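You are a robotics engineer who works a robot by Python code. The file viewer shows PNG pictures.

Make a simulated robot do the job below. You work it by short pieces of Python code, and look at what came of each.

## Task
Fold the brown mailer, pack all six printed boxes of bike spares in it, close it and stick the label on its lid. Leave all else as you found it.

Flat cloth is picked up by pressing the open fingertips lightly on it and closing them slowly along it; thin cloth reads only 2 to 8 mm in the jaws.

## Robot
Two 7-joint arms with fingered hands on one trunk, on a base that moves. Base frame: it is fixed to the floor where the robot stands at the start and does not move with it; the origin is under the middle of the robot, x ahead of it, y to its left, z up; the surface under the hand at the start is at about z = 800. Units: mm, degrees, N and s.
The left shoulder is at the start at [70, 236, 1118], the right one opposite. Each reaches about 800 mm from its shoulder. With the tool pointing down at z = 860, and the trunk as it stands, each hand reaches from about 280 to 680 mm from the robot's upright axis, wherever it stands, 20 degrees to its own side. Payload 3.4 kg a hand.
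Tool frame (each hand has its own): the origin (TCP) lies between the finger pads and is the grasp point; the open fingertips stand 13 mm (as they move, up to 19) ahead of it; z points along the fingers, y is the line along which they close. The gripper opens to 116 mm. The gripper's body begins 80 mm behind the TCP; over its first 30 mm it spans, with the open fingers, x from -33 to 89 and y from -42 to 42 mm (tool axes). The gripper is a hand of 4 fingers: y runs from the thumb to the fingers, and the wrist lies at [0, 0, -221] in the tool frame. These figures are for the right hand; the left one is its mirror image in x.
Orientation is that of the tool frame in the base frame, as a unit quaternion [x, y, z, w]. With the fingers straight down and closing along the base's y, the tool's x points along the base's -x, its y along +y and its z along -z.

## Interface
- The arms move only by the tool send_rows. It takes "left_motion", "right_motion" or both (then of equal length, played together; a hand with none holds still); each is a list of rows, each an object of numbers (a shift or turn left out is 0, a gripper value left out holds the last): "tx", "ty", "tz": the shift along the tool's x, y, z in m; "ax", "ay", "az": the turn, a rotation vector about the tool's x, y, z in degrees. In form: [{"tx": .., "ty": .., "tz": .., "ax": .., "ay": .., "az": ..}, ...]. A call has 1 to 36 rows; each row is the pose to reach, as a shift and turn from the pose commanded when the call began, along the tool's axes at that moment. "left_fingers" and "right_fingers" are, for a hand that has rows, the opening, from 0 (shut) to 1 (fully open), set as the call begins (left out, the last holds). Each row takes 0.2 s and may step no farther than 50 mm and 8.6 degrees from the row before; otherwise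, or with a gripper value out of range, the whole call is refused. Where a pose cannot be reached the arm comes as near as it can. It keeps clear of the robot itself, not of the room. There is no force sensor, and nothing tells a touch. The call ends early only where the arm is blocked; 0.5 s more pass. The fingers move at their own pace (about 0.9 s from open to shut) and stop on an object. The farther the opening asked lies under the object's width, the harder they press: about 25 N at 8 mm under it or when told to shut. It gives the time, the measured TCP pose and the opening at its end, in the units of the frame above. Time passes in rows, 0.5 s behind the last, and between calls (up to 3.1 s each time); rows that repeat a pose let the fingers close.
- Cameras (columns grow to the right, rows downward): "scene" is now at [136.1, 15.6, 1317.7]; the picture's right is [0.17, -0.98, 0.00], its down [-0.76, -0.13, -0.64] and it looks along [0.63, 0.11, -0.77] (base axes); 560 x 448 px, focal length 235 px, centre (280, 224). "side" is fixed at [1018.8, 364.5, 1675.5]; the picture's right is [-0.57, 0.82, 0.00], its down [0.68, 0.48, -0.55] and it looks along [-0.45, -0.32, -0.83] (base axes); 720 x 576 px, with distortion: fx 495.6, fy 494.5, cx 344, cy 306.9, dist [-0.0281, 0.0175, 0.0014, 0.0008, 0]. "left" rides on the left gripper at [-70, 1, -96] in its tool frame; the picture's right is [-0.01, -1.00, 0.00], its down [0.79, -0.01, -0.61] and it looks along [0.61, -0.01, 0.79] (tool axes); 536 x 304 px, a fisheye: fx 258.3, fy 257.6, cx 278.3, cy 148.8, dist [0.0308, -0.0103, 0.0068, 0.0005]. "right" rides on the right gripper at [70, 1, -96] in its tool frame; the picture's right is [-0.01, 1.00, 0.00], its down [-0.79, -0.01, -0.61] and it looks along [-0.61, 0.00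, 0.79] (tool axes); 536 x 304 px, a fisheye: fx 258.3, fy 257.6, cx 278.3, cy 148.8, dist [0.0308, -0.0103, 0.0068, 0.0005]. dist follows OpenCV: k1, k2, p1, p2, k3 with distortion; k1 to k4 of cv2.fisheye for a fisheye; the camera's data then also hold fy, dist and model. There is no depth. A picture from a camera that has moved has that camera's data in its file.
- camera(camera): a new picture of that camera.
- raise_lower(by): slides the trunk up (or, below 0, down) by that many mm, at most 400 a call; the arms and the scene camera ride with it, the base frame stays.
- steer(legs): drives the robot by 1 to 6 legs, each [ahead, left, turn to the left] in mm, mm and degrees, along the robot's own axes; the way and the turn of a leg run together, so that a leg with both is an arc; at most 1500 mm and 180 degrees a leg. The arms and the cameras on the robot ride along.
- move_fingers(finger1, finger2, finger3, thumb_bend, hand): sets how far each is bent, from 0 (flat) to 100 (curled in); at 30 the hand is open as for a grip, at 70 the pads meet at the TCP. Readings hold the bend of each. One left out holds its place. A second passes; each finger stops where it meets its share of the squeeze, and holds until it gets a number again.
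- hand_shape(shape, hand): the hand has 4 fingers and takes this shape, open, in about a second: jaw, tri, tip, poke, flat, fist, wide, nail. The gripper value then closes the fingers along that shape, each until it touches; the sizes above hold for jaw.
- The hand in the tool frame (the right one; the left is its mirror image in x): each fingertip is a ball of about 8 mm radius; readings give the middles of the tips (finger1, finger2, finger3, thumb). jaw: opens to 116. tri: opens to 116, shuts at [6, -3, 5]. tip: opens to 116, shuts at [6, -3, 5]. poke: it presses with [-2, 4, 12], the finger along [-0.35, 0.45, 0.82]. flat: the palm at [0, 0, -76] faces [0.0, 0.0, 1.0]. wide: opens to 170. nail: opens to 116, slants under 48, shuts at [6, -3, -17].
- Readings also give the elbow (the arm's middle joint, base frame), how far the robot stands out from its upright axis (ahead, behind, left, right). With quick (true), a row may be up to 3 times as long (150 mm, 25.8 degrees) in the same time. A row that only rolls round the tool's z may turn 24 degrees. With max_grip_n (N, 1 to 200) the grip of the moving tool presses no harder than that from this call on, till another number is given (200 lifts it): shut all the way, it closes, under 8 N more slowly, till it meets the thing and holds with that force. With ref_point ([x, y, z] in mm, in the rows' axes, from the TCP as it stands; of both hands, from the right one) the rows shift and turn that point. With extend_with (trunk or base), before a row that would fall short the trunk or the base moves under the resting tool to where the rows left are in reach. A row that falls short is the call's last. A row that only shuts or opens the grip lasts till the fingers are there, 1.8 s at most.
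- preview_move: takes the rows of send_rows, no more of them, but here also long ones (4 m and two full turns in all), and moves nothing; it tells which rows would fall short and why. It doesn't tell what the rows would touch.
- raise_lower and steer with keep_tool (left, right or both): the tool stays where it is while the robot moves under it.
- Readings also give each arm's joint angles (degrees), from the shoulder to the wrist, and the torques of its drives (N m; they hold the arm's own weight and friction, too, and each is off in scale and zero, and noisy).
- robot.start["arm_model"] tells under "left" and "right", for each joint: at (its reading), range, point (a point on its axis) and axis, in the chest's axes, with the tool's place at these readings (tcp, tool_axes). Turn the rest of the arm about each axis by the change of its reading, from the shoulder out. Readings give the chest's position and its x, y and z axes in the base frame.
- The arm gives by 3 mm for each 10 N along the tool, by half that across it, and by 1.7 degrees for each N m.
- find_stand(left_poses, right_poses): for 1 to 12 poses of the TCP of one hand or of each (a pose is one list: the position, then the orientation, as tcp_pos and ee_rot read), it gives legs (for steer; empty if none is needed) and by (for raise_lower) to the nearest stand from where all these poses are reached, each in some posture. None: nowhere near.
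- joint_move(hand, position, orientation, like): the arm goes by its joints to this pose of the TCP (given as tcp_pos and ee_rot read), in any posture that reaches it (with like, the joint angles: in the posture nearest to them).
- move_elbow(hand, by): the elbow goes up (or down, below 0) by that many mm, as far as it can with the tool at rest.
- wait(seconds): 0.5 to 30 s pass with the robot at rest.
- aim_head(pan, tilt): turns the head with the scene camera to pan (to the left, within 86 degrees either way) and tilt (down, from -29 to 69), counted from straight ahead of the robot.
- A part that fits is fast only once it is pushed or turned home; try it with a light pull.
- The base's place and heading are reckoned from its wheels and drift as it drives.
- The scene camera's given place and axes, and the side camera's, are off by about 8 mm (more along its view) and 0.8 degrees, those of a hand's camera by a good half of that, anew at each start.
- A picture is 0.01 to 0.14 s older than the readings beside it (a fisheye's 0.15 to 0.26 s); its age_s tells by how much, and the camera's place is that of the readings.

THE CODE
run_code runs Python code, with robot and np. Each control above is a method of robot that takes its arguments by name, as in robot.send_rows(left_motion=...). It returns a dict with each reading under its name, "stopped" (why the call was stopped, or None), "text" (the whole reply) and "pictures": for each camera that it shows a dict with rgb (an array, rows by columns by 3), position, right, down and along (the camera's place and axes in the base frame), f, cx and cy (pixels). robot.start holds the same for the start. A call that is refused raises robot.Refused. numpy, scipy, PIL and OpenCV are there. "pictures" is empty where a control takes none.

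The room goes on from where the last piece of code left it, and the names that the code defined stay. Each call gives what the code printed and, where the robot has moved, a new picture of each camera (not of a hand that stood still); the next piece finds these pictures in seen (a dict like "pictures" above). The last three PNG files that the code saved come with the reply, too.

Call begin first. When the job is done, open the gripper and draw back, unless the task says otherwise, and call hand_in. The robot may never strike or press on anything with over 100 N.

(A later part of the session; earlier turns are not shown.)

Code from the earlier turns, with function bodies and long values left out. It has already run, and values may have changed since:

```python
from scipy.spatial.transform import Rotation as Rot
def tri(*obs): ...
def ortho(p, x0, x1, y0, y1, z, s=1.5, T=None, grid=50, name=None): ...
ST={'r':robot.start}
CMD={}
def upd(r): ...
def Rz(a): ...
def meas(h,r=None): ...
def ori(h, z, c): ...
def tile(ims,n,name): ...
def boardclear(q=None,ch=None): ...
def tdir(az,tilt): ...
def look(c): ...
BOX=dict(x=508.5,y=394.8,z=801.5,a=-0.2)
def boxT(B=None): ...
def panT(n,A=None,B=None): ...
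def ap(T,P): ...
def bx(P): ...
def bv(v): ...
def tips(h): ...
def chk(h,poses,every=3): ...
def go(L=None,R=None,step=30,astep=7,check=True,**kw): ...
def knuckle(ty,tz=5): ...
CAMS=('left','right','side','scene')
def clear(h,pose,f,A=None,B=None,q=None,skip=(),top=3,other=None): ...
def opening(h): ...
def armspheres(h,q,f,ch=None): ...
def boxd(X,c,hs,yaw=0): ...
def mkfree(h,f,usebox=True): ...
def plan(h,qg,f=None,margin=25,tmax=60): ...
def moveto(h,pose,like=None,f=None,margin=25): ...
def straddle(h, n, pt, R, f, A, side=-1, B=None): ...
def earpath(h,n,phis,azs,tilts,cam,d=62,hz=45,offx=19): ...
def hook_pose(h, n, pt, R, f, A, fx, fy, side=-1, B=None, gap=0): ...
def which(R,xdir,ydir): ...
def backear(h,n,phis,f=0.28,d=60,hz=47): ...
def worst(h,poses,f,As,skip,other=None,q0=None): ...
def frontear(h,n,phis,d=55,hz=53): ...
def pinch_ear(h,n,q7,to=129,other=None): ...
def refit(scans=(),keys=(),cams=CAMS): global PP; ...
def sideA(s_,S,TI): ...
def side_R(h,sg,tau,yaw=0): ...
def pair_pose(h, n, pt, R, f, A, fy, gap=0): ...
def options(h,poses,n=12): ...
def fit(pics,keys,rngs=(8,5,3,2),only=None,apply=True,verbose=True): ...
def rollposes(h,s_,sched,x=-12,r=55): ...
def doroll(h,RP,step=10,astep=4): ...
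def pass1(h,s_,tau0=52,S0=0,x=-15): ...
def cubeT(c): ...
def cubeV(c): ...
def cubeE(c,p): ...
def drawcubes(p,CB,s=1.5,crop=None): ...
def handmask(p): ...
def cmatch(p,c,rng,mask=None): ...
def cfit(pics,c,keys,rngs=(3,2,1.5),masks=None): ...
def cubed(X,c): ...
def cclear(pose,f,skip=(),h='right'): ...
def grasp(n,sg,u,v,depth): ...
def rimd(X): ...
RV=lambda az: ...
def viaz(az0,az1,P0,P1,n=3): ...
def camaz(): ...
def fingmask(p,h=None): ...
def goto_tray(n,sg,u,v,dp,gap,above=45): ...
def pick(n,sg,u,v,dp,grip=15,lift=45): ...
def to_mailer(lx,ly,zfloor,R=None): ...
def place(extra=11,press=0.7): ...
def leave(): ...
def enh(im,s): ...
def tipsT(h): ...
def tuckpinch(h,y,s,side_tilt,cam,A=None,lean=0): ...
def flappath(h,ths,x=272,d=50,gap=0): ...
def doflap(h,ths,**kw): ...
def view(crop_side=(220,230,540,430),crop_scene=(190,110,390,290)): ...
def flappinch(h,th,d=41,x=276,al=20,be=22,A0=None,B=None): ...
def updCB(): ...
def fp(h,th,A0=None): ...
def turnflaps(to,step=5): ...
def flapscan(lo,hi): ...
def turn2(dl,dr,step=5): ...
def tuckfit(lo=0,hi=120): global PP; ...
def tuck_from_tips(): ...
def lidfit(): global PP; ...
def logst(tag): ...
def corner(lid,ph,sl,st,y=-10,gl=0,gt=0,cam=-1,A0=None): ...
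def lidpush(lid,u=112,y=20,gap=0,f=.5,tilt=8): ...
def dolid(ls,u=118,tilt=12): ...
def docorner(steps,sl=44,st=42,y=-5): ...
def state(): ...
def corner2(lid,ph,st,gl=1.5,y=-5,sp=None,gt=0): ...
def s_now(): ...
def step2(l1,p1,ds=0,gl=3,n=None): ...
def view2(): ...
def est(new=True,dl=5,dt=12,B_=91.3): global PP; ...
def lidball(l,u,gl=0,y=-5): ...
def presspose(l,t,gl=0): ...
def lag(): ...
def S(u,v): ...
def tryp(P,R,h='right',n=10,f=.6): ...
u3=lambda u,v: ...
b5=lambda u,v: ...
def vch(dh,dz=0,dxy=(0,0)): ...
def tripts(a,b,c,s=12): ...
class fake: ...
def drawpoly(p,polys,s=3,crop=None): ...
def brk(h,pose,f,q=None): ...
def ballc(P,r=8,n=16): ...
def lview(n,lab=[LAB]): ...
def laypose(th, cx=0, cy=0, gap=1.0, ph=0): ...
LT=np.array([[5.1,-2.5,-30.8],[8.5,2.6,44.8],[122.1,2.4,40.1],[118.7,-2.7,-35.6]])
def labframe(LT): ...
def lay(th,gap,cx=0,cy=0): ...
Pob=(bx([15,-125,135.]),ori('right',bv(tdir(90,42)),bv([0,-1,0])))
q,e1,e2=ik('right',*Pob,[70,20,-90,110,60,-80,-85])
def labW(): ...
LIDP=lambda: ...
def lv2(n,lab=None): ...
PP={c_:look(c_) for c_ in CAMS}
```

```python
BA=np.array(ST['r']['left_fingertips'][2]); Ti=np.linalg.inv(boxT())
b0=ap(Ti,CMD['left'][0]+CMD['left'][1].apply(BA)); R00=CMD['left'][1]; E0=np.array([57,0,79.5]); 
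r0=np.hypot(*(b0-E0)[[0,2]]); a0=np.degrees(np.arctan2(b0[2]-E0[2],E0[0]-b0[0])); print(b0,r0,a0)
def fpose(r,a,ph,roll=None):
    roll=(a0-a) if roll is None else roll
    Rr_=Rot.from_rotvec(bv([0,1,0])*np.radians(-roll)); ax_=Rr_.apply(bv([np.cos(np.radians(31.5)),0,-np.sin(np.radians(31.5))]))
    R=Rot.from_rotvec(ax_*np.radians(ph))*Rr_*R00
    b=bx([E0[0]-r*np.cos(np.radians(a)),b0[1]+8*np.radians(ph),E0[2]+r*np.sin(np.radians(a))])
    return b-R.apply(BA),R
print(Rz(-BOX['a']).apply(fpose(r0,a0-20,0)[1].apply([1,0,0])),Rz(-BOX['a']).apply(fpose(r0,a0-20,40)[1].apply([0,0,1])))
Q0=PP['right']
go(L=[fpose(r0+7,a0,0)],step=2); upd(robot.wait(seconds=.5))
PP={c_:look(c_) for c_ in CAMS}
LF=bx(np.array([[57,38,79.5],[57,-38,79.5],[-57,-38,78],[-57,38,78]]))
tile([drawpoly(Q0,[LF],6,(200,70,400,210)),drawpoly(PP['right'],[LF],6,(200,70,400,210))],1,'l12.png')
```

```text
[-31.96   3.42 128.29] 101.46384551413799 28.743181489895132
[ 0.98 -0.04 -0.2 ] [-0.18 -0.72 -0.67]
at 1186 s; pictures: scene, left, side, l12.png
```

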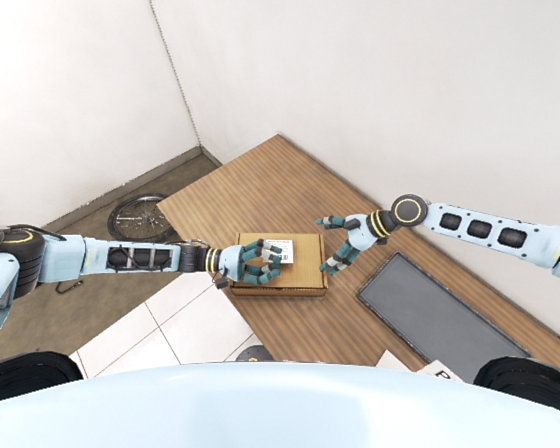

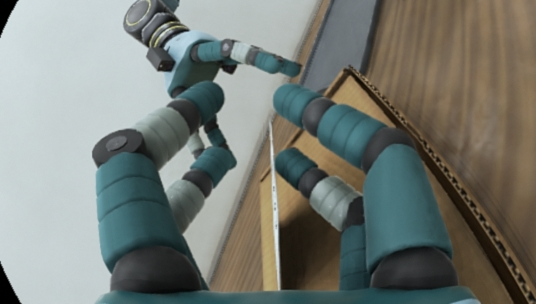

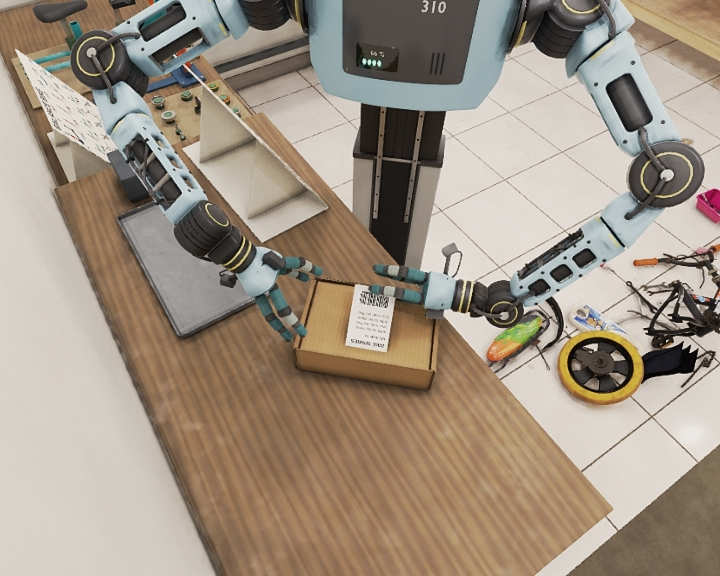

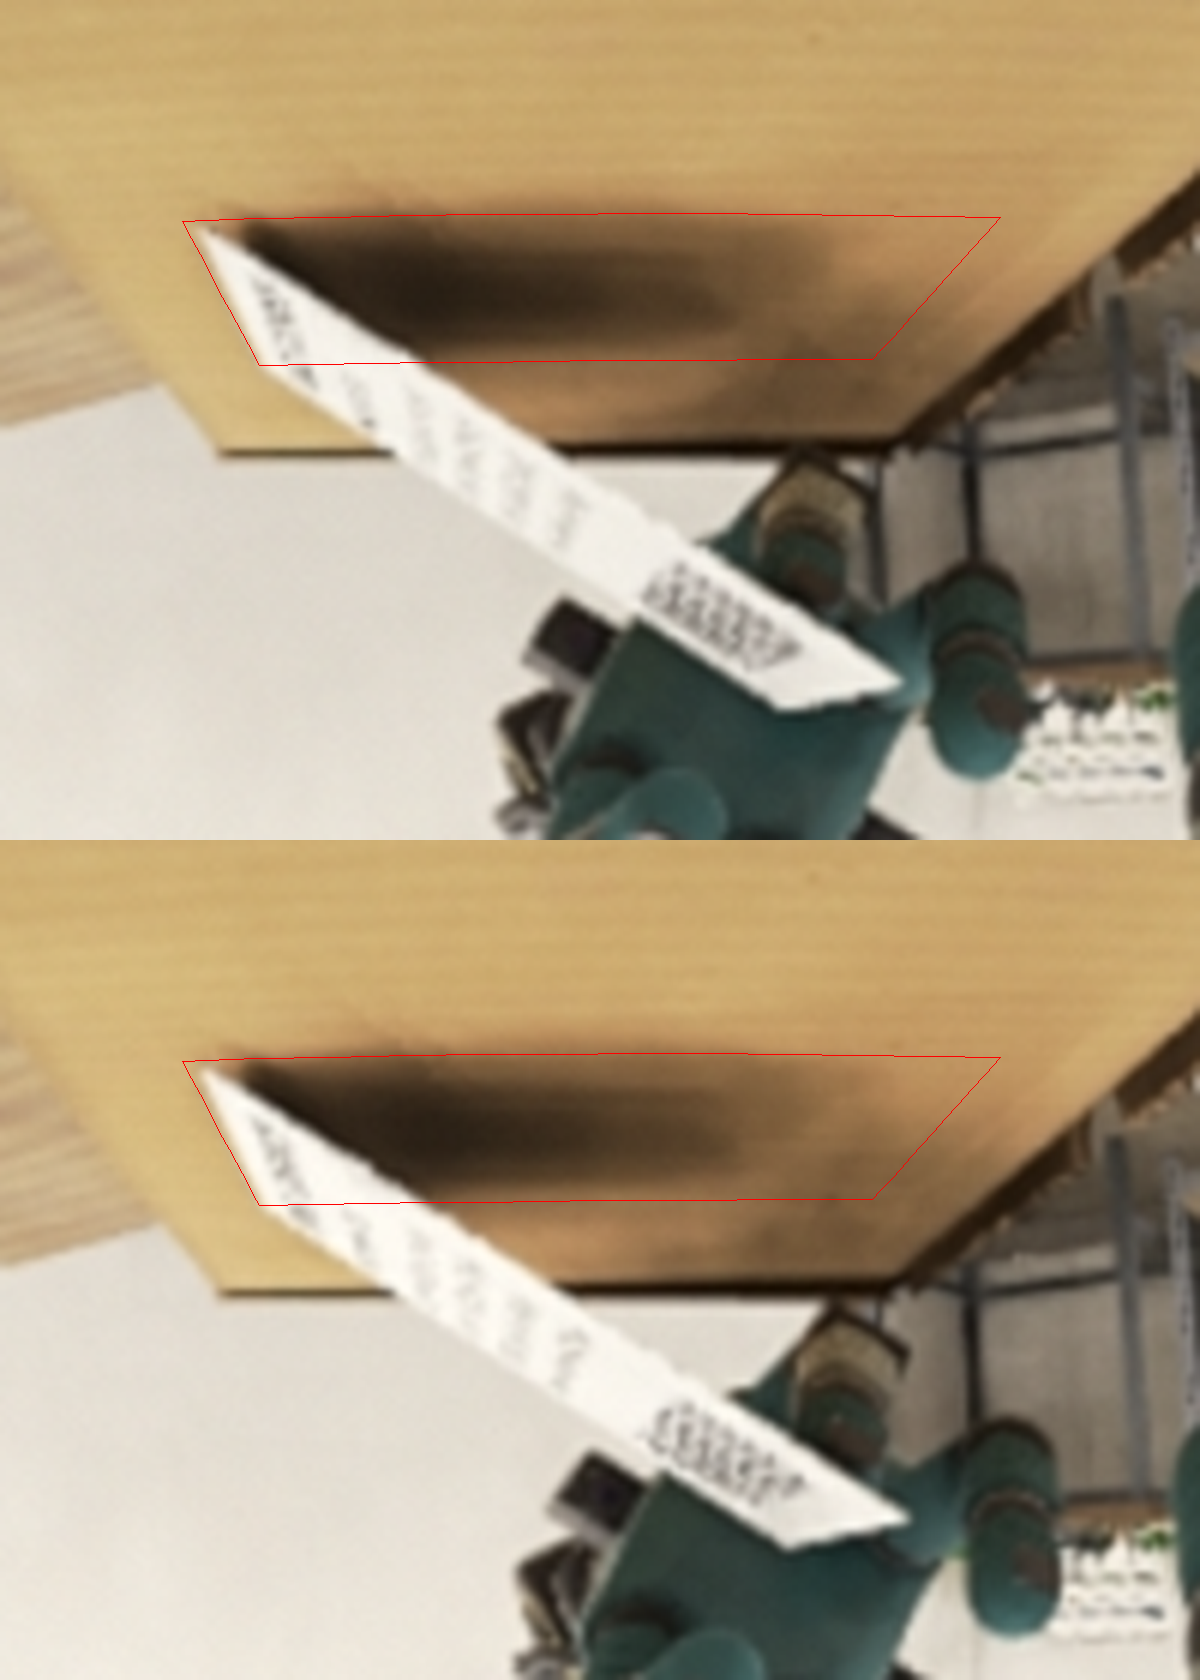

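```python
print(knuckle(6))
ts=np.linspace(0,1,13)[1:]
path=[fpose(r0+7+5*t,a0+(6.0-a0)*t,48*t**.75,roll=15*t) for t in ts]
for p_,R_ in path:
    k=ap(Ti,p_+R_.apply([19,-knuckle(6)[0],knuckle(6)[1]])); b=ap(Ti,p_+R_.apply(BA)); print(b.round(0),k.round(0),'knuckle gap %.0f'%(k[2]-14-78.5),clear('left',(p_,R_),0,top=1,other=(CMD['right'],1)))
print(chk('left',path))
```

```text
[ 37.54 -32.5 ]
[-40.   4. 129.] [-51.  46. 106.] knuckle gap 14 [(17, 'lid', 'dist')]
[-42.   5. 126.] [-51.  49. 106.] knuckle gap 14 [(17, 'lid', 'dist')]
[-44.   6. 122.] [-51.  51. 106.] knuckle gap 13 [(17, 'lid', 'dist')]
[-46.   6. 119.] [-51.  53. 106.] knuckle gap 13 [(16, 'lid', 'dist')]
[-47.   7. 116.] [-51.  54. 105.] knuckle gap 12 [(16, 'lid', 'dist')]
[-49.   7. 113.] [-51.  55. 104.] knuckle gap 12 [(15, 'lid', 'dist')]
[-50.   8. 109.] [-51.  56. 104.] knuckle gap 11 [(15, 'lid', 'dist')]
[-52.   8. 106.] [-51.  57. 103.] knuckle gap 10 [(14, 'lid', 'dist')]
[-53.   9. 102.] [-51.  57. 102.] knuckle gap 9 [(13, 'lid', 'dist')]
[-54.   9.  99.] [-51.  58. 101.] knuckle gap 8 [(10, 'lid', 'tip')]
[-55.  10.  95.] [-52.  58. 100.] knuckle gap 7 [(7, 'lid', 'tip')]
[-56.  10.  91.] [-52.  58.  99.] knuckle gap 6 [(3, 'lid', 'tip')]
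((np.float64(0.0023360406087710264), np.float64(0.0020649451698370913)), 1000000000.0, array([  95.76,   21.49, -146.5 ,  103.73,   -3.14,   19.15,   88.44]))
at 1186 s; pictures: none, as the robot has not moved
```

```python
def fpose2(r,a,ph,roll,yaw):
    p_,R_=fpose(r,a,ph,roll); b=p_+R_.apply(BA); R2=Rz(yaw)*R_; return b-R2.apply(BA),R2
path=[fpose2(r0+7+5*t,a0+(6.0-a0)*t,46*t**.75,15*t,18*t) for t in np.linspace(0,1,25)[1:]]
print(chk('left',path),clear('left',path[-1],0,top=2,other=(CMD['right'],1)))
go(L=path,step=10,astep=4); upd(robot.wait(seconds=.5))
PP={c_:look(c_) for c_ in CAMS}
print(ap(Ti,tips('left')).round(1),ST['r']['left_joint angles'])
lv2('l13.png',LF)
```

```text
((np.float64(0.001461765204951927), np.float64(0.001143521554858402)), 1000000000.0, array([  90.38,   31.1 , -142.12,  112.76,   11.26,    1.12,   78.83])) [(3, 'lid', 'tip'), (12, 'tuck', 'dist')]
[[-73.9 -28.  126. ]
 [-39.2 -18.2 113.8]
 [-55.4   8.9  90.6]
 [-88.9  -0.8 102.9]] [90.8, 30.8, -142.2, 113.2, 8.9, 0.9, 81.6]
at 1191 s; pictures: scene, left, side, l13.png
```

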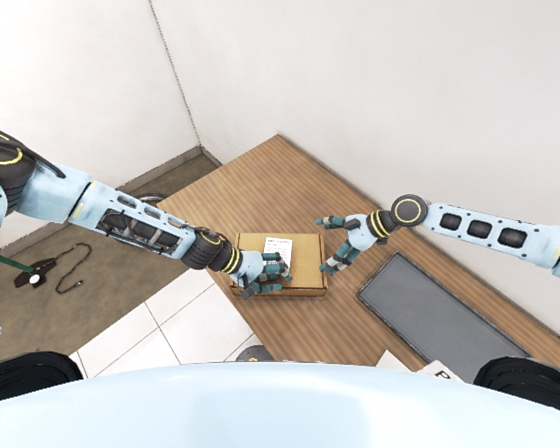

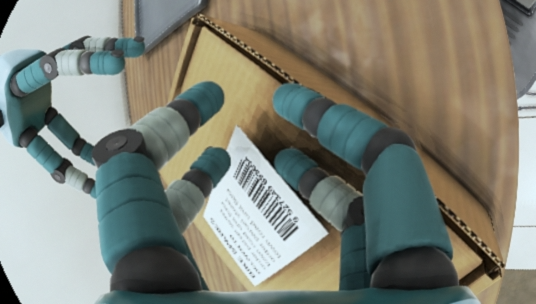

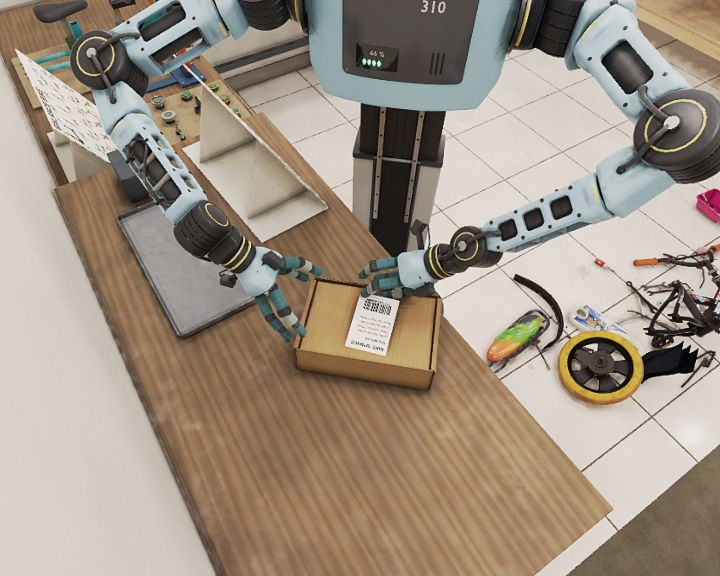

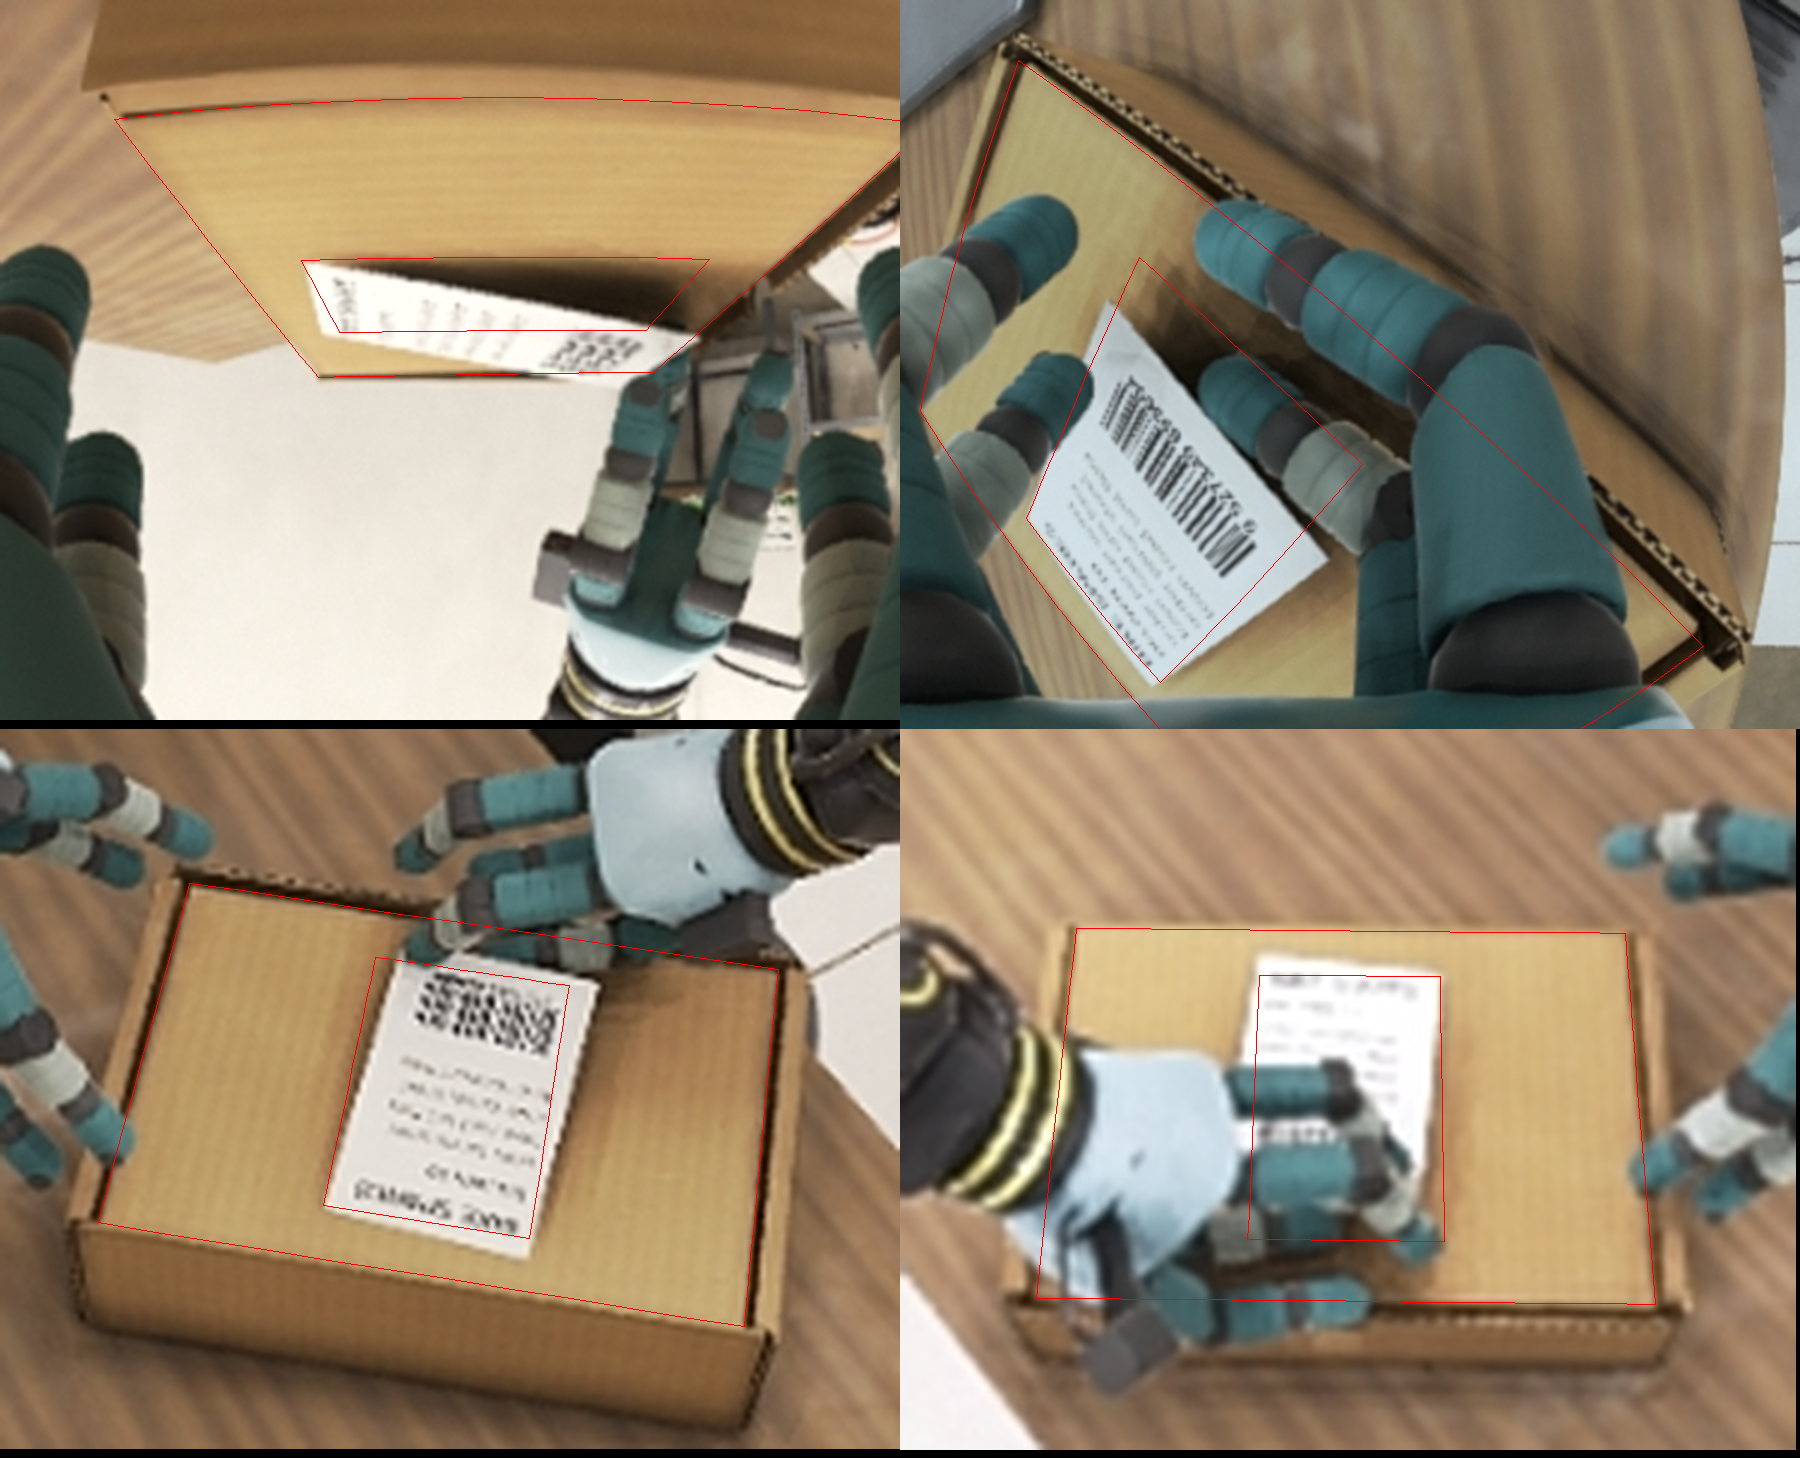

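```python
uL=lambda u,v: np.array([150+(u-900+.5)/2.4-.5,(v+.5)/2.4-.5]); uS=lambda u,v: np.array([280+(u+.5)/5-.5,250+(v-729+.5)/5-.5]); uR=lambda u,v: np.array([130+(u+.5)/3-.5,20+(v+.5)/3-.5])
for n,o in [('held-right',[(PP['left'],uL(1108,300)),(PP['right'],uR(697,335))]),('held-left',[(PP['left'],uL(1328,561)),(PP['side'],uS(601,985))]),('far-left',[(PP['left'],uL(1155,686)),(PP['side'],uS(527,1259)),(PP['right'],uR(320,337))]),('far-right',[(PP['side'],uS(324,1210)),(PP['right'],uR(305,262))])]:
    x,e=tri(*o); print(n,ap(Ti,x).round(1),e)
```

```text
held-right [-55.1 -26.2  97.4] [0.3, 0.3]
held-left [-46.6  49.   96.4] [1.2, 1.2]
far-left [64.4 38.2 79.3] [1.7, 1.1, 1.9]
far-right [ 57.2 -37.   78.9] [1.3, 1.3]
at 1191 s; pictures: none, as the robot has not moved
```

```python
piv=bx([57,-37,79.]); p_,R_=CMD['left']
path=[(Rz(a).apply(p_-piv)+piv,Rz(a)*R_) for a in np.linspace(0,5.6,7)[1:]]
go(L=path,step=5); upd(robot.wait(seconds=.5))
PP={c_:look(c_) for c_ in CAMS}
print(ap(Ti,tips('left')).round(1))
lv2('l14.png',LF)
```

```text
[[-74.6 -40.  126.5]
 [-41.  -26.9 114.3]
 [-59.9  -1.5  91.1]
 [-92.2 -14.5 103.4]]
at 1194 s; pictures: scene, left, side, l14.png
```

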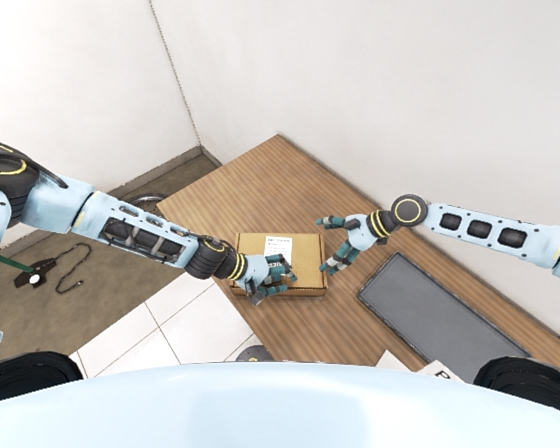

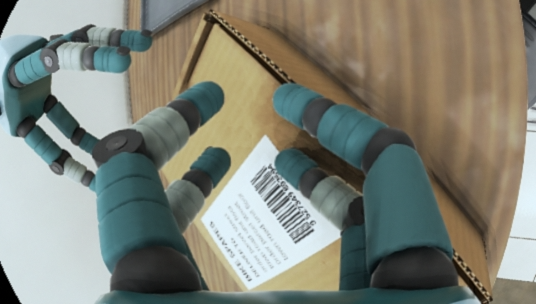

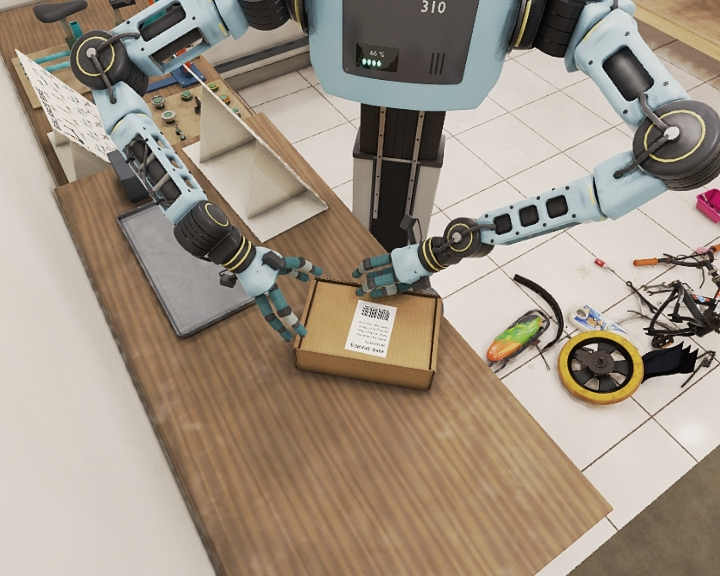

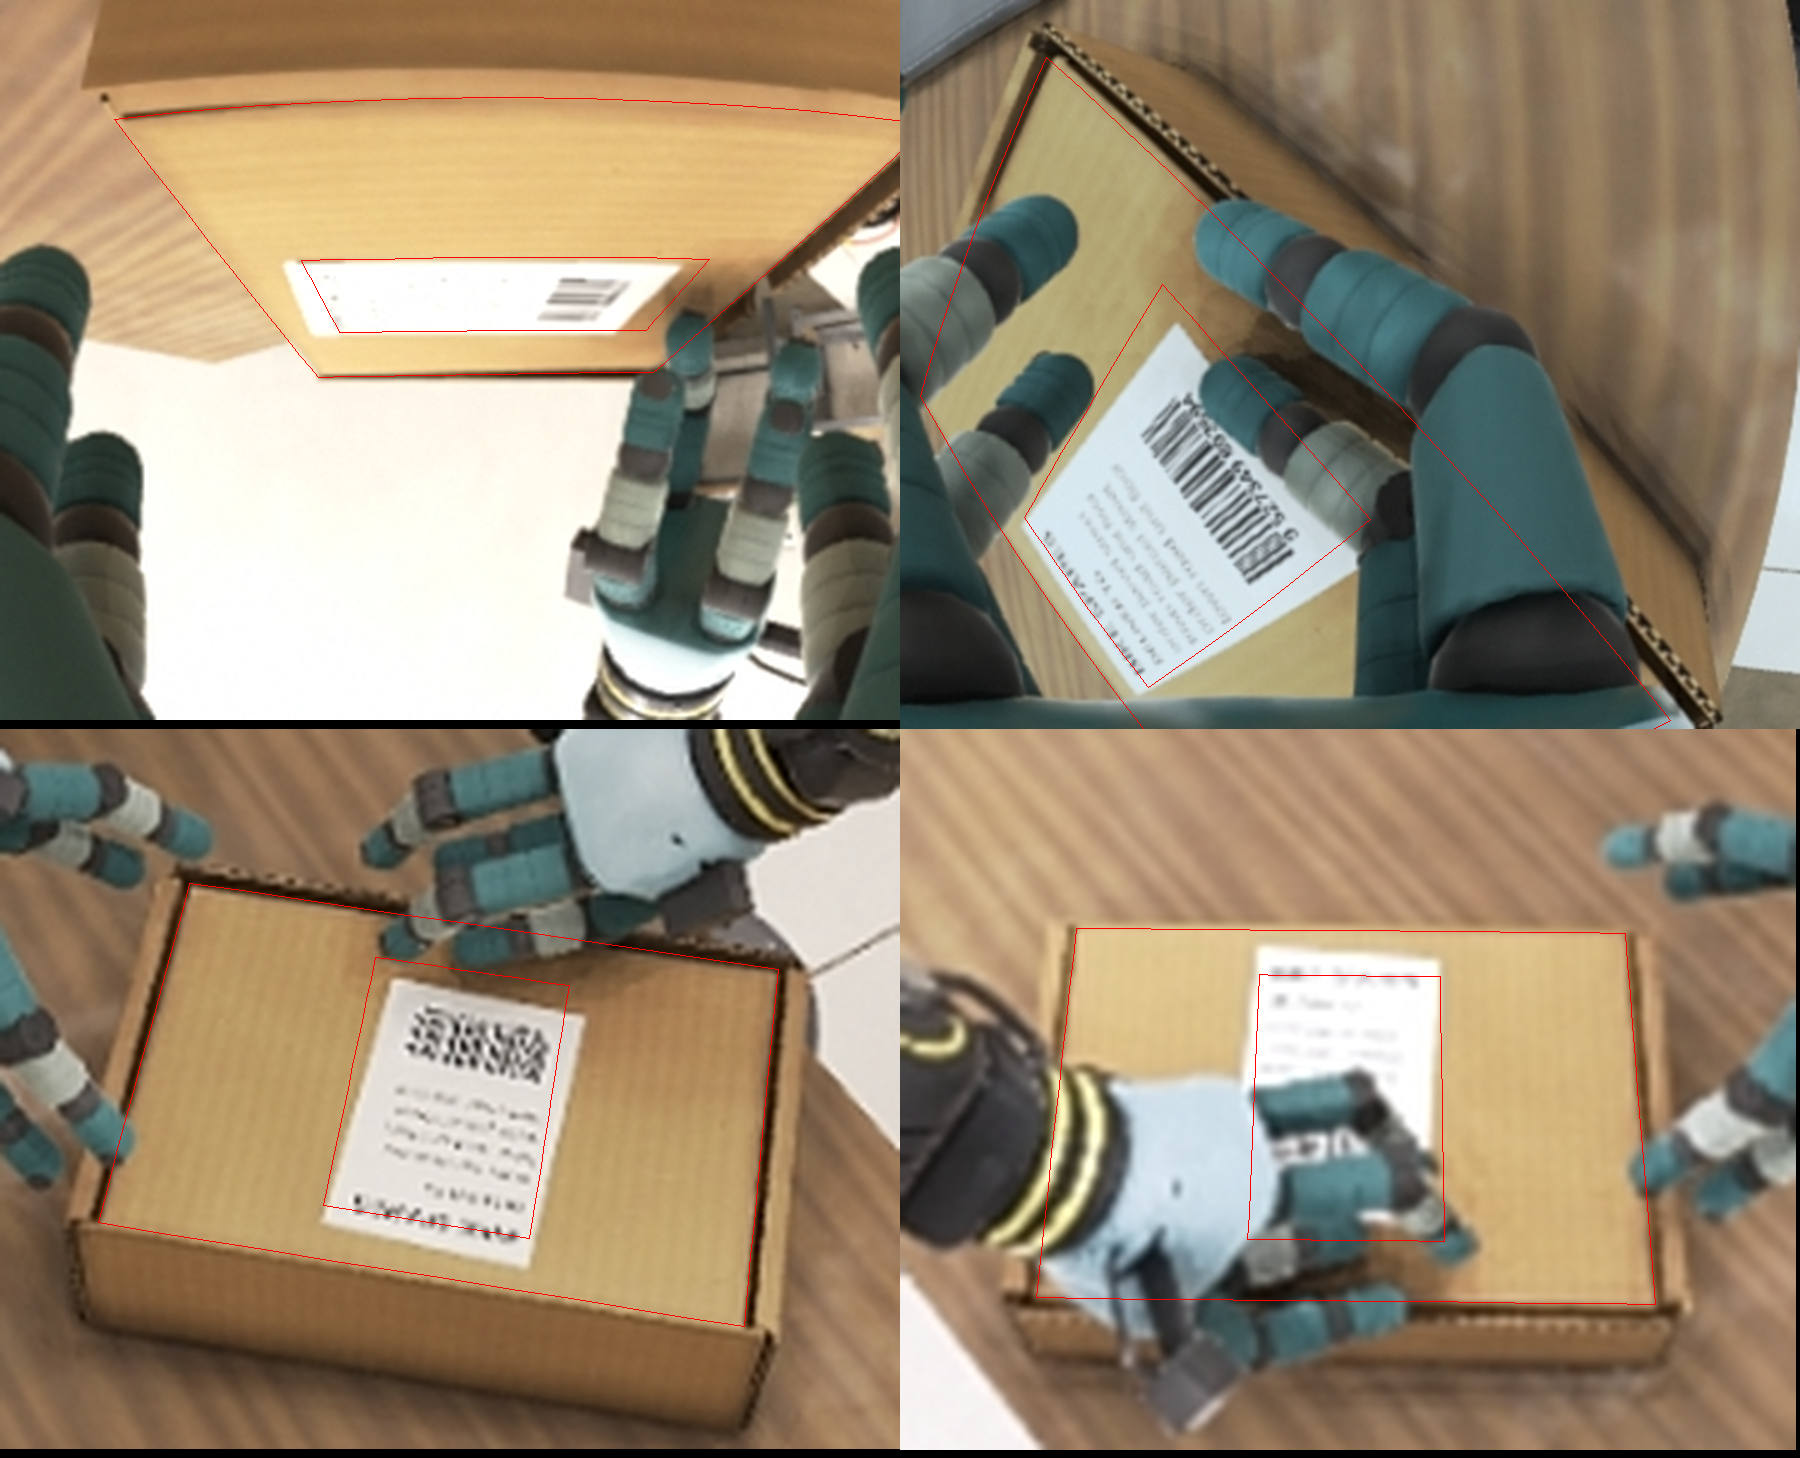

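```python
p_,R_=CMD['left']
go(L=[(p_+[0,0,25],R_),(p_+bv([0,170,90]),R_)],step=20,lf=.5)
RPs=ori('right',[0,0,-1],bv([0,-1,0]))
go(R=[(bx([12,-90,160.]),ori('right',bv(tdir(90,25)),bv([0,-1,0]))),(bx([8,-25,150.]),RPs)],step=25,rf=1); upd(robot.wait(seconds=.5))
PP={c_:look(c_) for c_ in CAMS}
print(ST['r']['right_joint angles'],boardclear())
tile([ortho(PP[c],-100,100,-140,140,78.7,3,T=boxT(),grid=20) for c in ('right','side','scene')],2,'l15.png')
```

```text
[76.5, 21.1, -100.8, 100.2, 74.6, -77.4, -97.6] 170.45713284398468
at 1201 s; pictures: scene, right, left, side, l15.png
```

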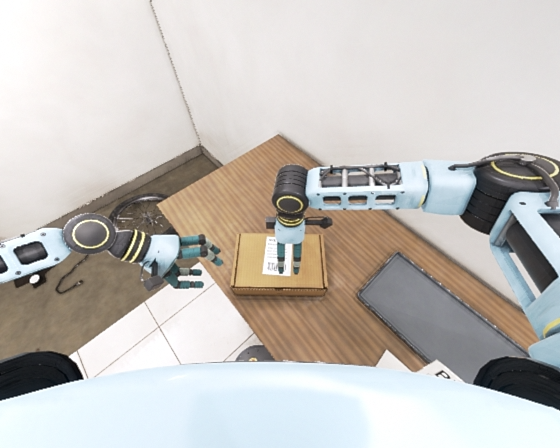

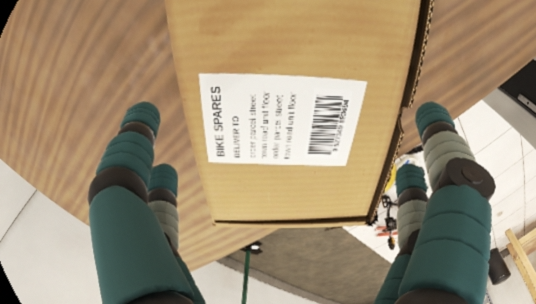

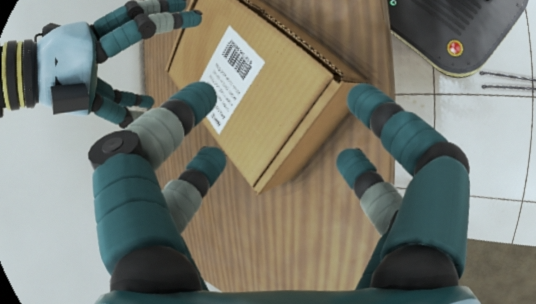

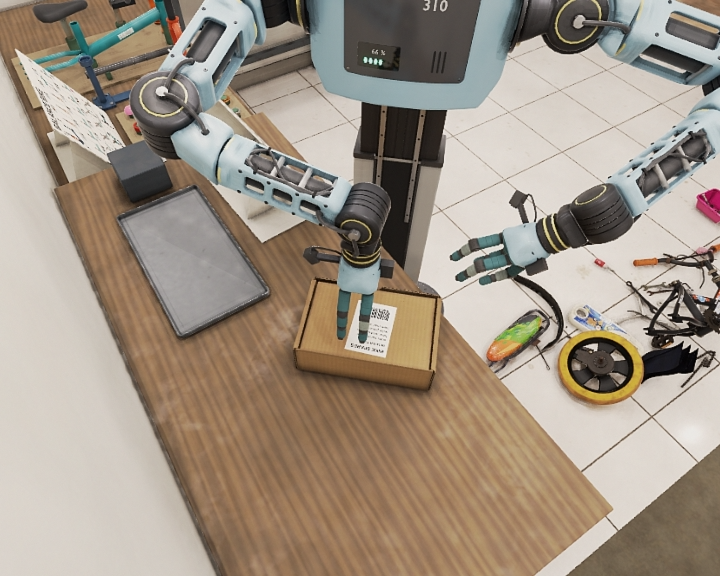

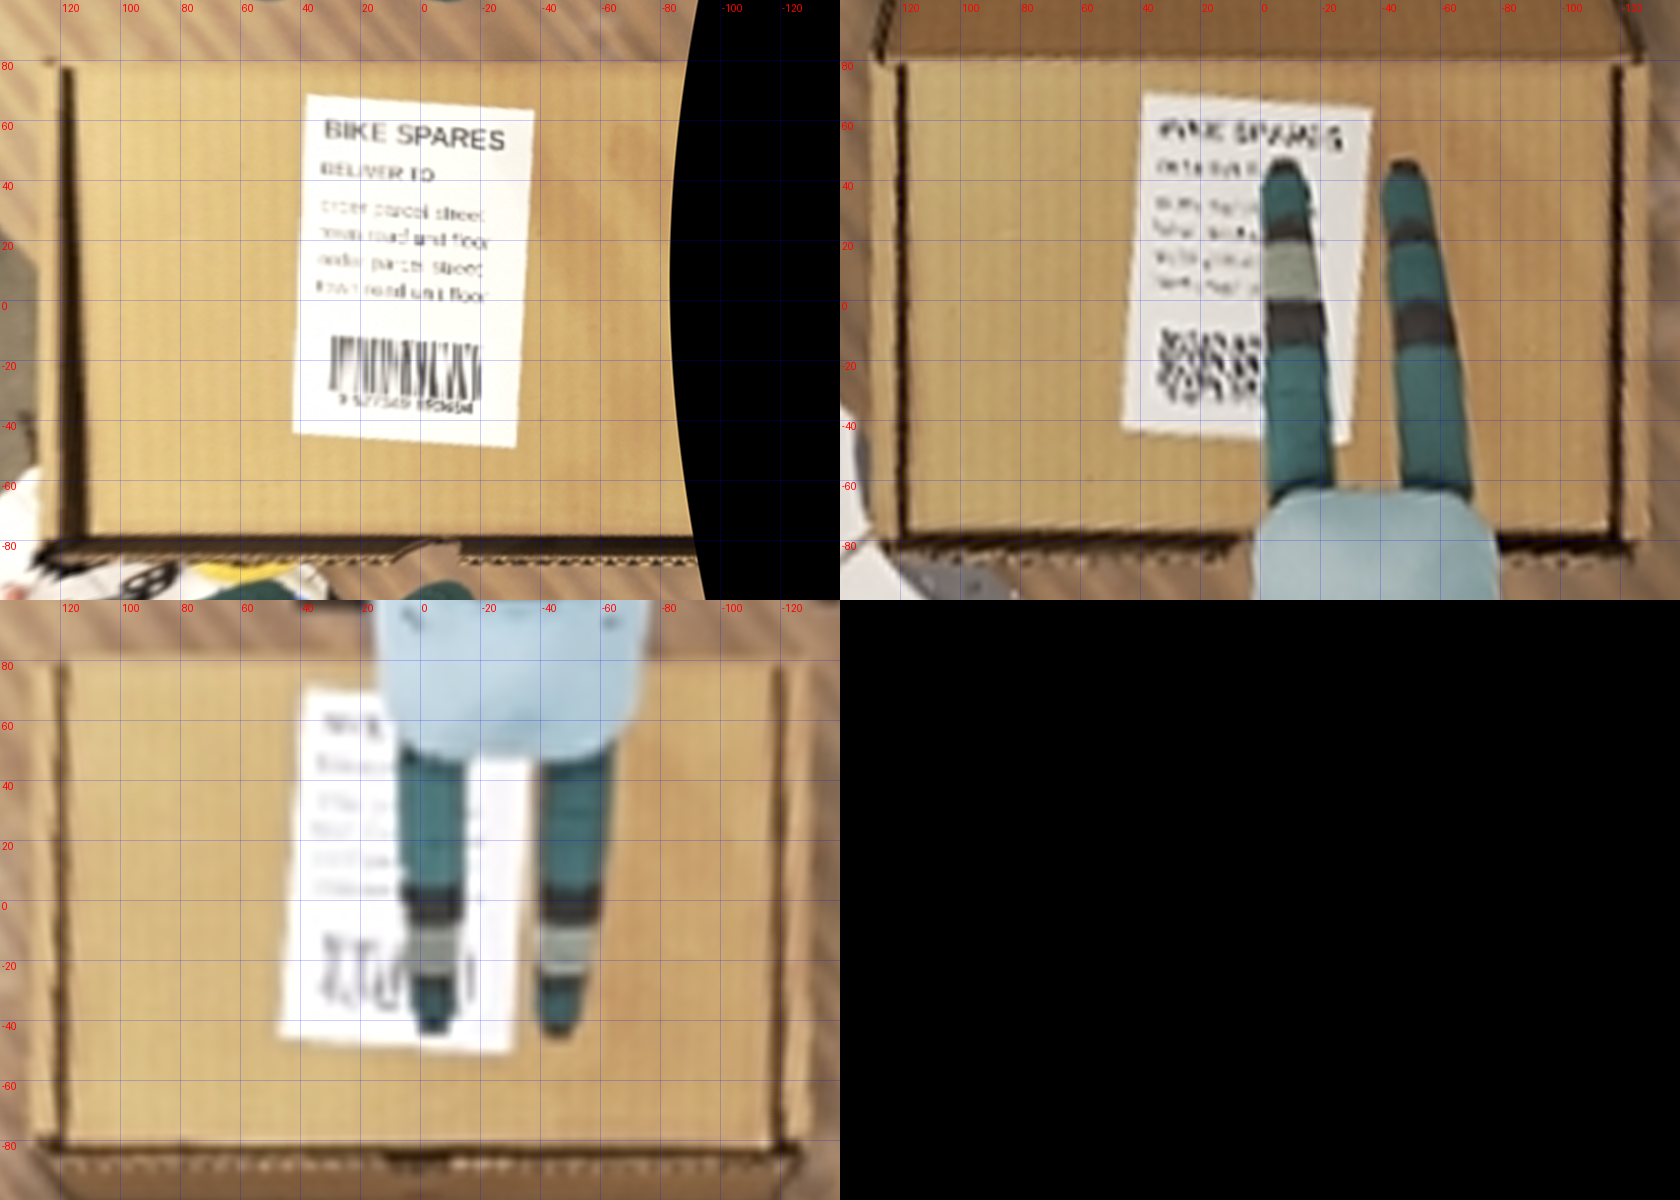

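```python
RP2=Rz(-3.5)*RPs; LC=np.array([10,4,0.])
def press(f,dx,dy,z=86.5,dwell=1.):
    c=LC+Rz(-3.5).apply([dx,dy,0]); up=bx(c+[0,0,103])
    go(R=[(up,RP2)]*1,step=25,rf=f,max_grip_n=20); upd(robot.wait(seconds=.5)); t0=np.array(ST['r']['right_joint torques']); e0=meas('right')[0]-CMD['right'][0]
    go(R=[(bx(c+[0,0,94]),RP2),(bx(c+[0,0,z]),RP2)],step=2.5); upd(robot.wait(seconds=dwell))
    print('f',f,'tcp z',ap(Ti,meas('right')[0]).round(1),'lag',(meas('right')[0]-CMD['right'][0]-e0).round(1),'dtq',(np.array(ST['r']['right_joint torques'])-t0).round(1)[:4],'tips z',ap(Ti,tips('right'))[:,2].round(1),ST['r']['right_bend'])
    go(R=[(up,RP2)],step=6)
press(.12,0,0)
press(.4,0,0)
PP={c_:look(c_) for c_ in CAMS}
```

```text
f 0.12 tcp z [11.8  5.3 92.8] lag [0.8 0.8 7.6] dtq [-6.4  0.9 -4.8 -0.6] tips z [87.7 87.5 89.4 88.4] [65.0, 65.0, 66.0, 65.0]
f 0.4 tcp z [11.1  5.  91.1] lag [1.1 1.3 5.4] dtq [-4.8 -0.3 -3.8 -1. ] tips z [85.2 84.8 87.8 86.7] [54.0, 54.0, 54.0, 54.0]
at 1213 s; pictures: scene, right, side
```

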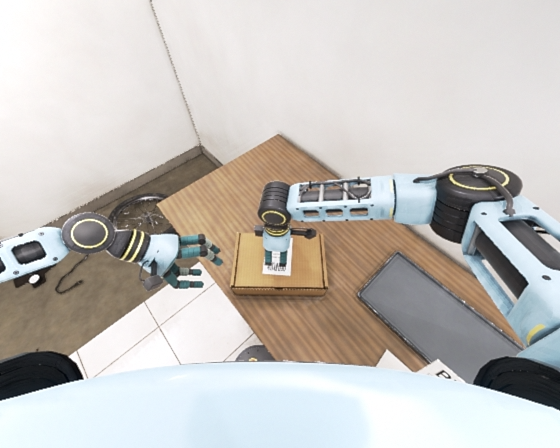

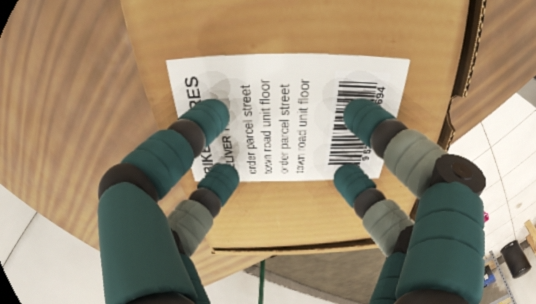

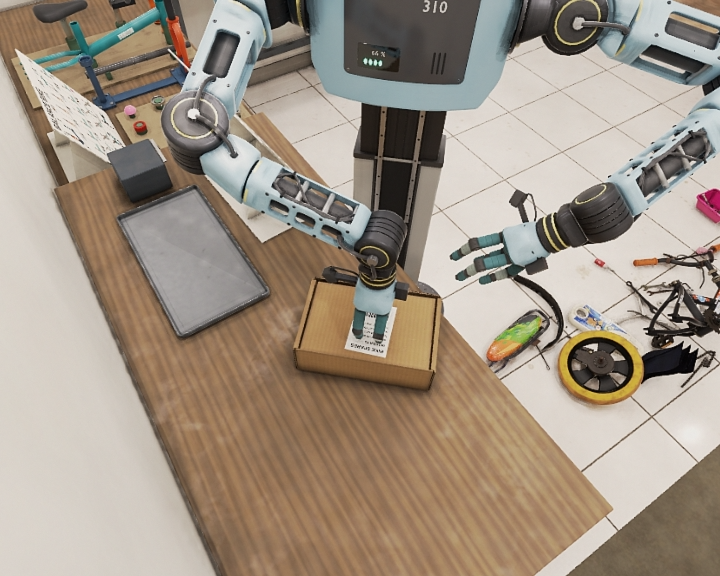

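```python
for f,dy in [(.68,9),(.68,-10),(.3,-10),(.3,9),(.68,0)]:
    press(f,-1,dy,z=87,dwell=.7)
go(R=[(bx([8,-25,150.]),RPs)],step=25,rf=1); upd(robot.wait(seconds=.5))
PP={c_:look(c_) for c_ in CAMS}
ortho(PP['right'],-100,100,-100,140,78.7,4,T=boxT(),grid=20).save('l16.png')
```

```text
f 0.68 tcp z [10.6 14.7 91.1] lag [1.2 1.4 5. ] dtq [-3.6  0.4 -3.1 -1.2] tips z [85.4 85.  87.  87.2] [43.0, 43.0, 43.0, 42.0]
f 0.68 tcp z [ 8.7 -4.1 90.4] lag [-0.2  1.   5.5] dtq [-3.7  0.7 -2.7 -0.3] tips z [84.8 84.5 87.8 87.4] [43.0, 43.0, 43.0, 43.0]
f 0.3 tcp z [ 8.4 -3.4 90.7] lag [-0.9  2.3  4.9] dtq [-4.7  0.1 -3.8 -1.1] tips z [85.3 85.3 87.2 85.8] [58.0, 58.0, 59.0, 58.0]
f 0.3 tcp z [10.3 14.5 91.3] lag [ 0.9 -0.6  5.6] dtq [-5.2 -0.3 -4.  -0.8] tips z [85.9 85.8 88.3 88.1] [58.0, 58.0, 58.0, 58.0]
f 0.68 tcp z [10.4  5.1 90.5] lag [1.4 1.3 4.2] dtq [-3.5  0.9 -3.1 -1.1] tips z [84.8 84.3 86.6 87.8] [43.0, 43.0, 43.0, 43.0]
at 1240 s; pictures: scene, right, side, l16.png
```

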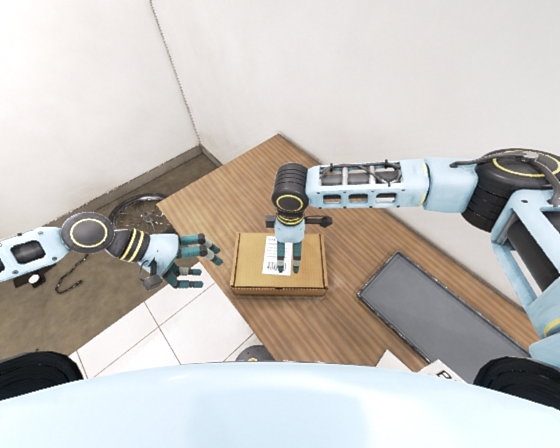

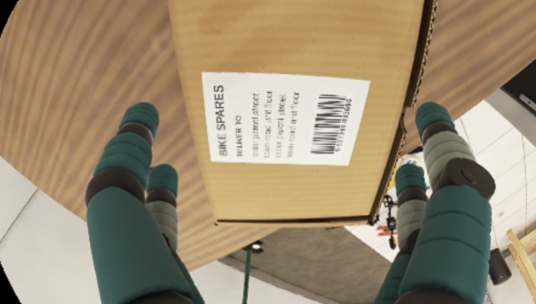

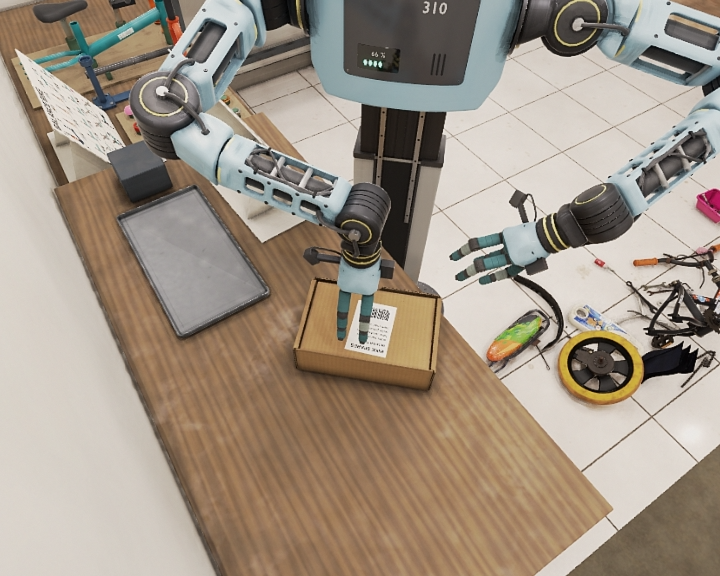

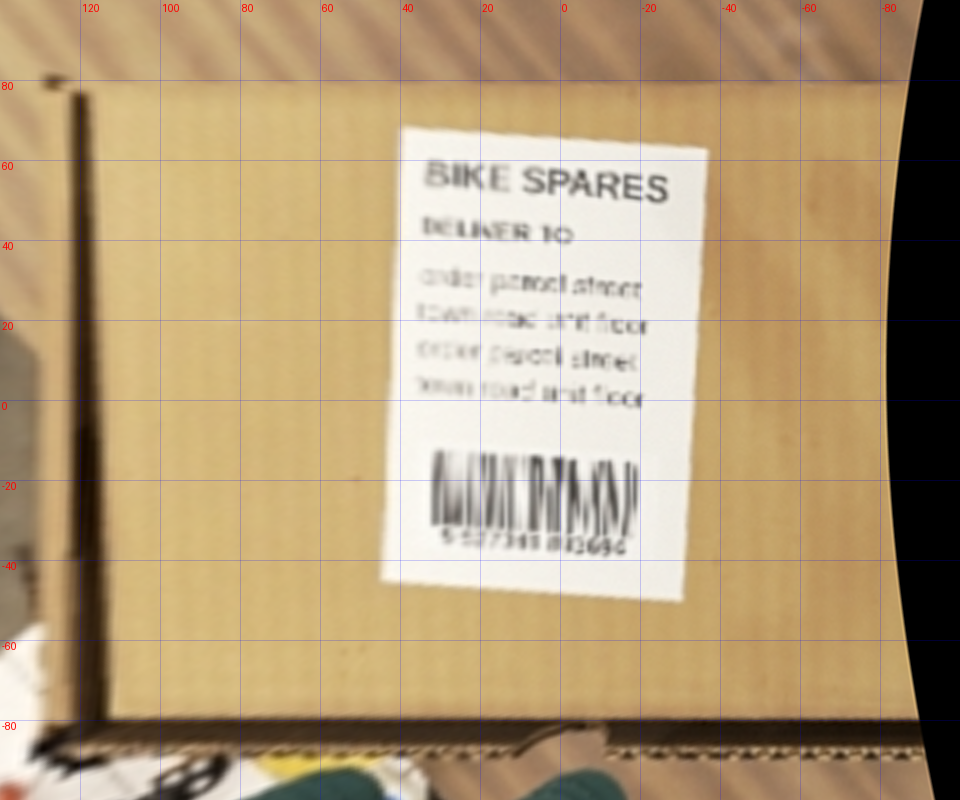

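```python
c=LC.copy()
go(R=[(bx(c+[0,0,103]),RP2)],step=25,rf=.4); upd(robot.wait(seconds=.5))
go(R=[(bx(c+[0,0,94]),RP2),(bx(c+[0,0,88.5]),RP2)],step=2.5)
T1=look('side')
go(R=[(bx(c+[0,-9,88.5]),RP2)],step=1.5); print(ap(Ti,meas('right')[0]).round(1))
pm=meas('right')[0]
go(R=[(np.r_[pm[:2],CMD['right'][0][2]],RP2),(np.r_[pm[:2],CMD['right'][0][2]+15],RP2)],step=3)
go(R=[(bx([8,-25,150.]),RPs)],step=25,rf=1); upd(robot.wait(seconds=.5))
PP={c_:look(c_) for c_ in CAMS}
ortho(PP['right'],-100,100,-100,140,78.7,4,T=boxT(),grid=20).save('l17.png')
```

```text
[10.  -0.7 92.3]
at 1249 s; pictures: scene, side, l17.png
```

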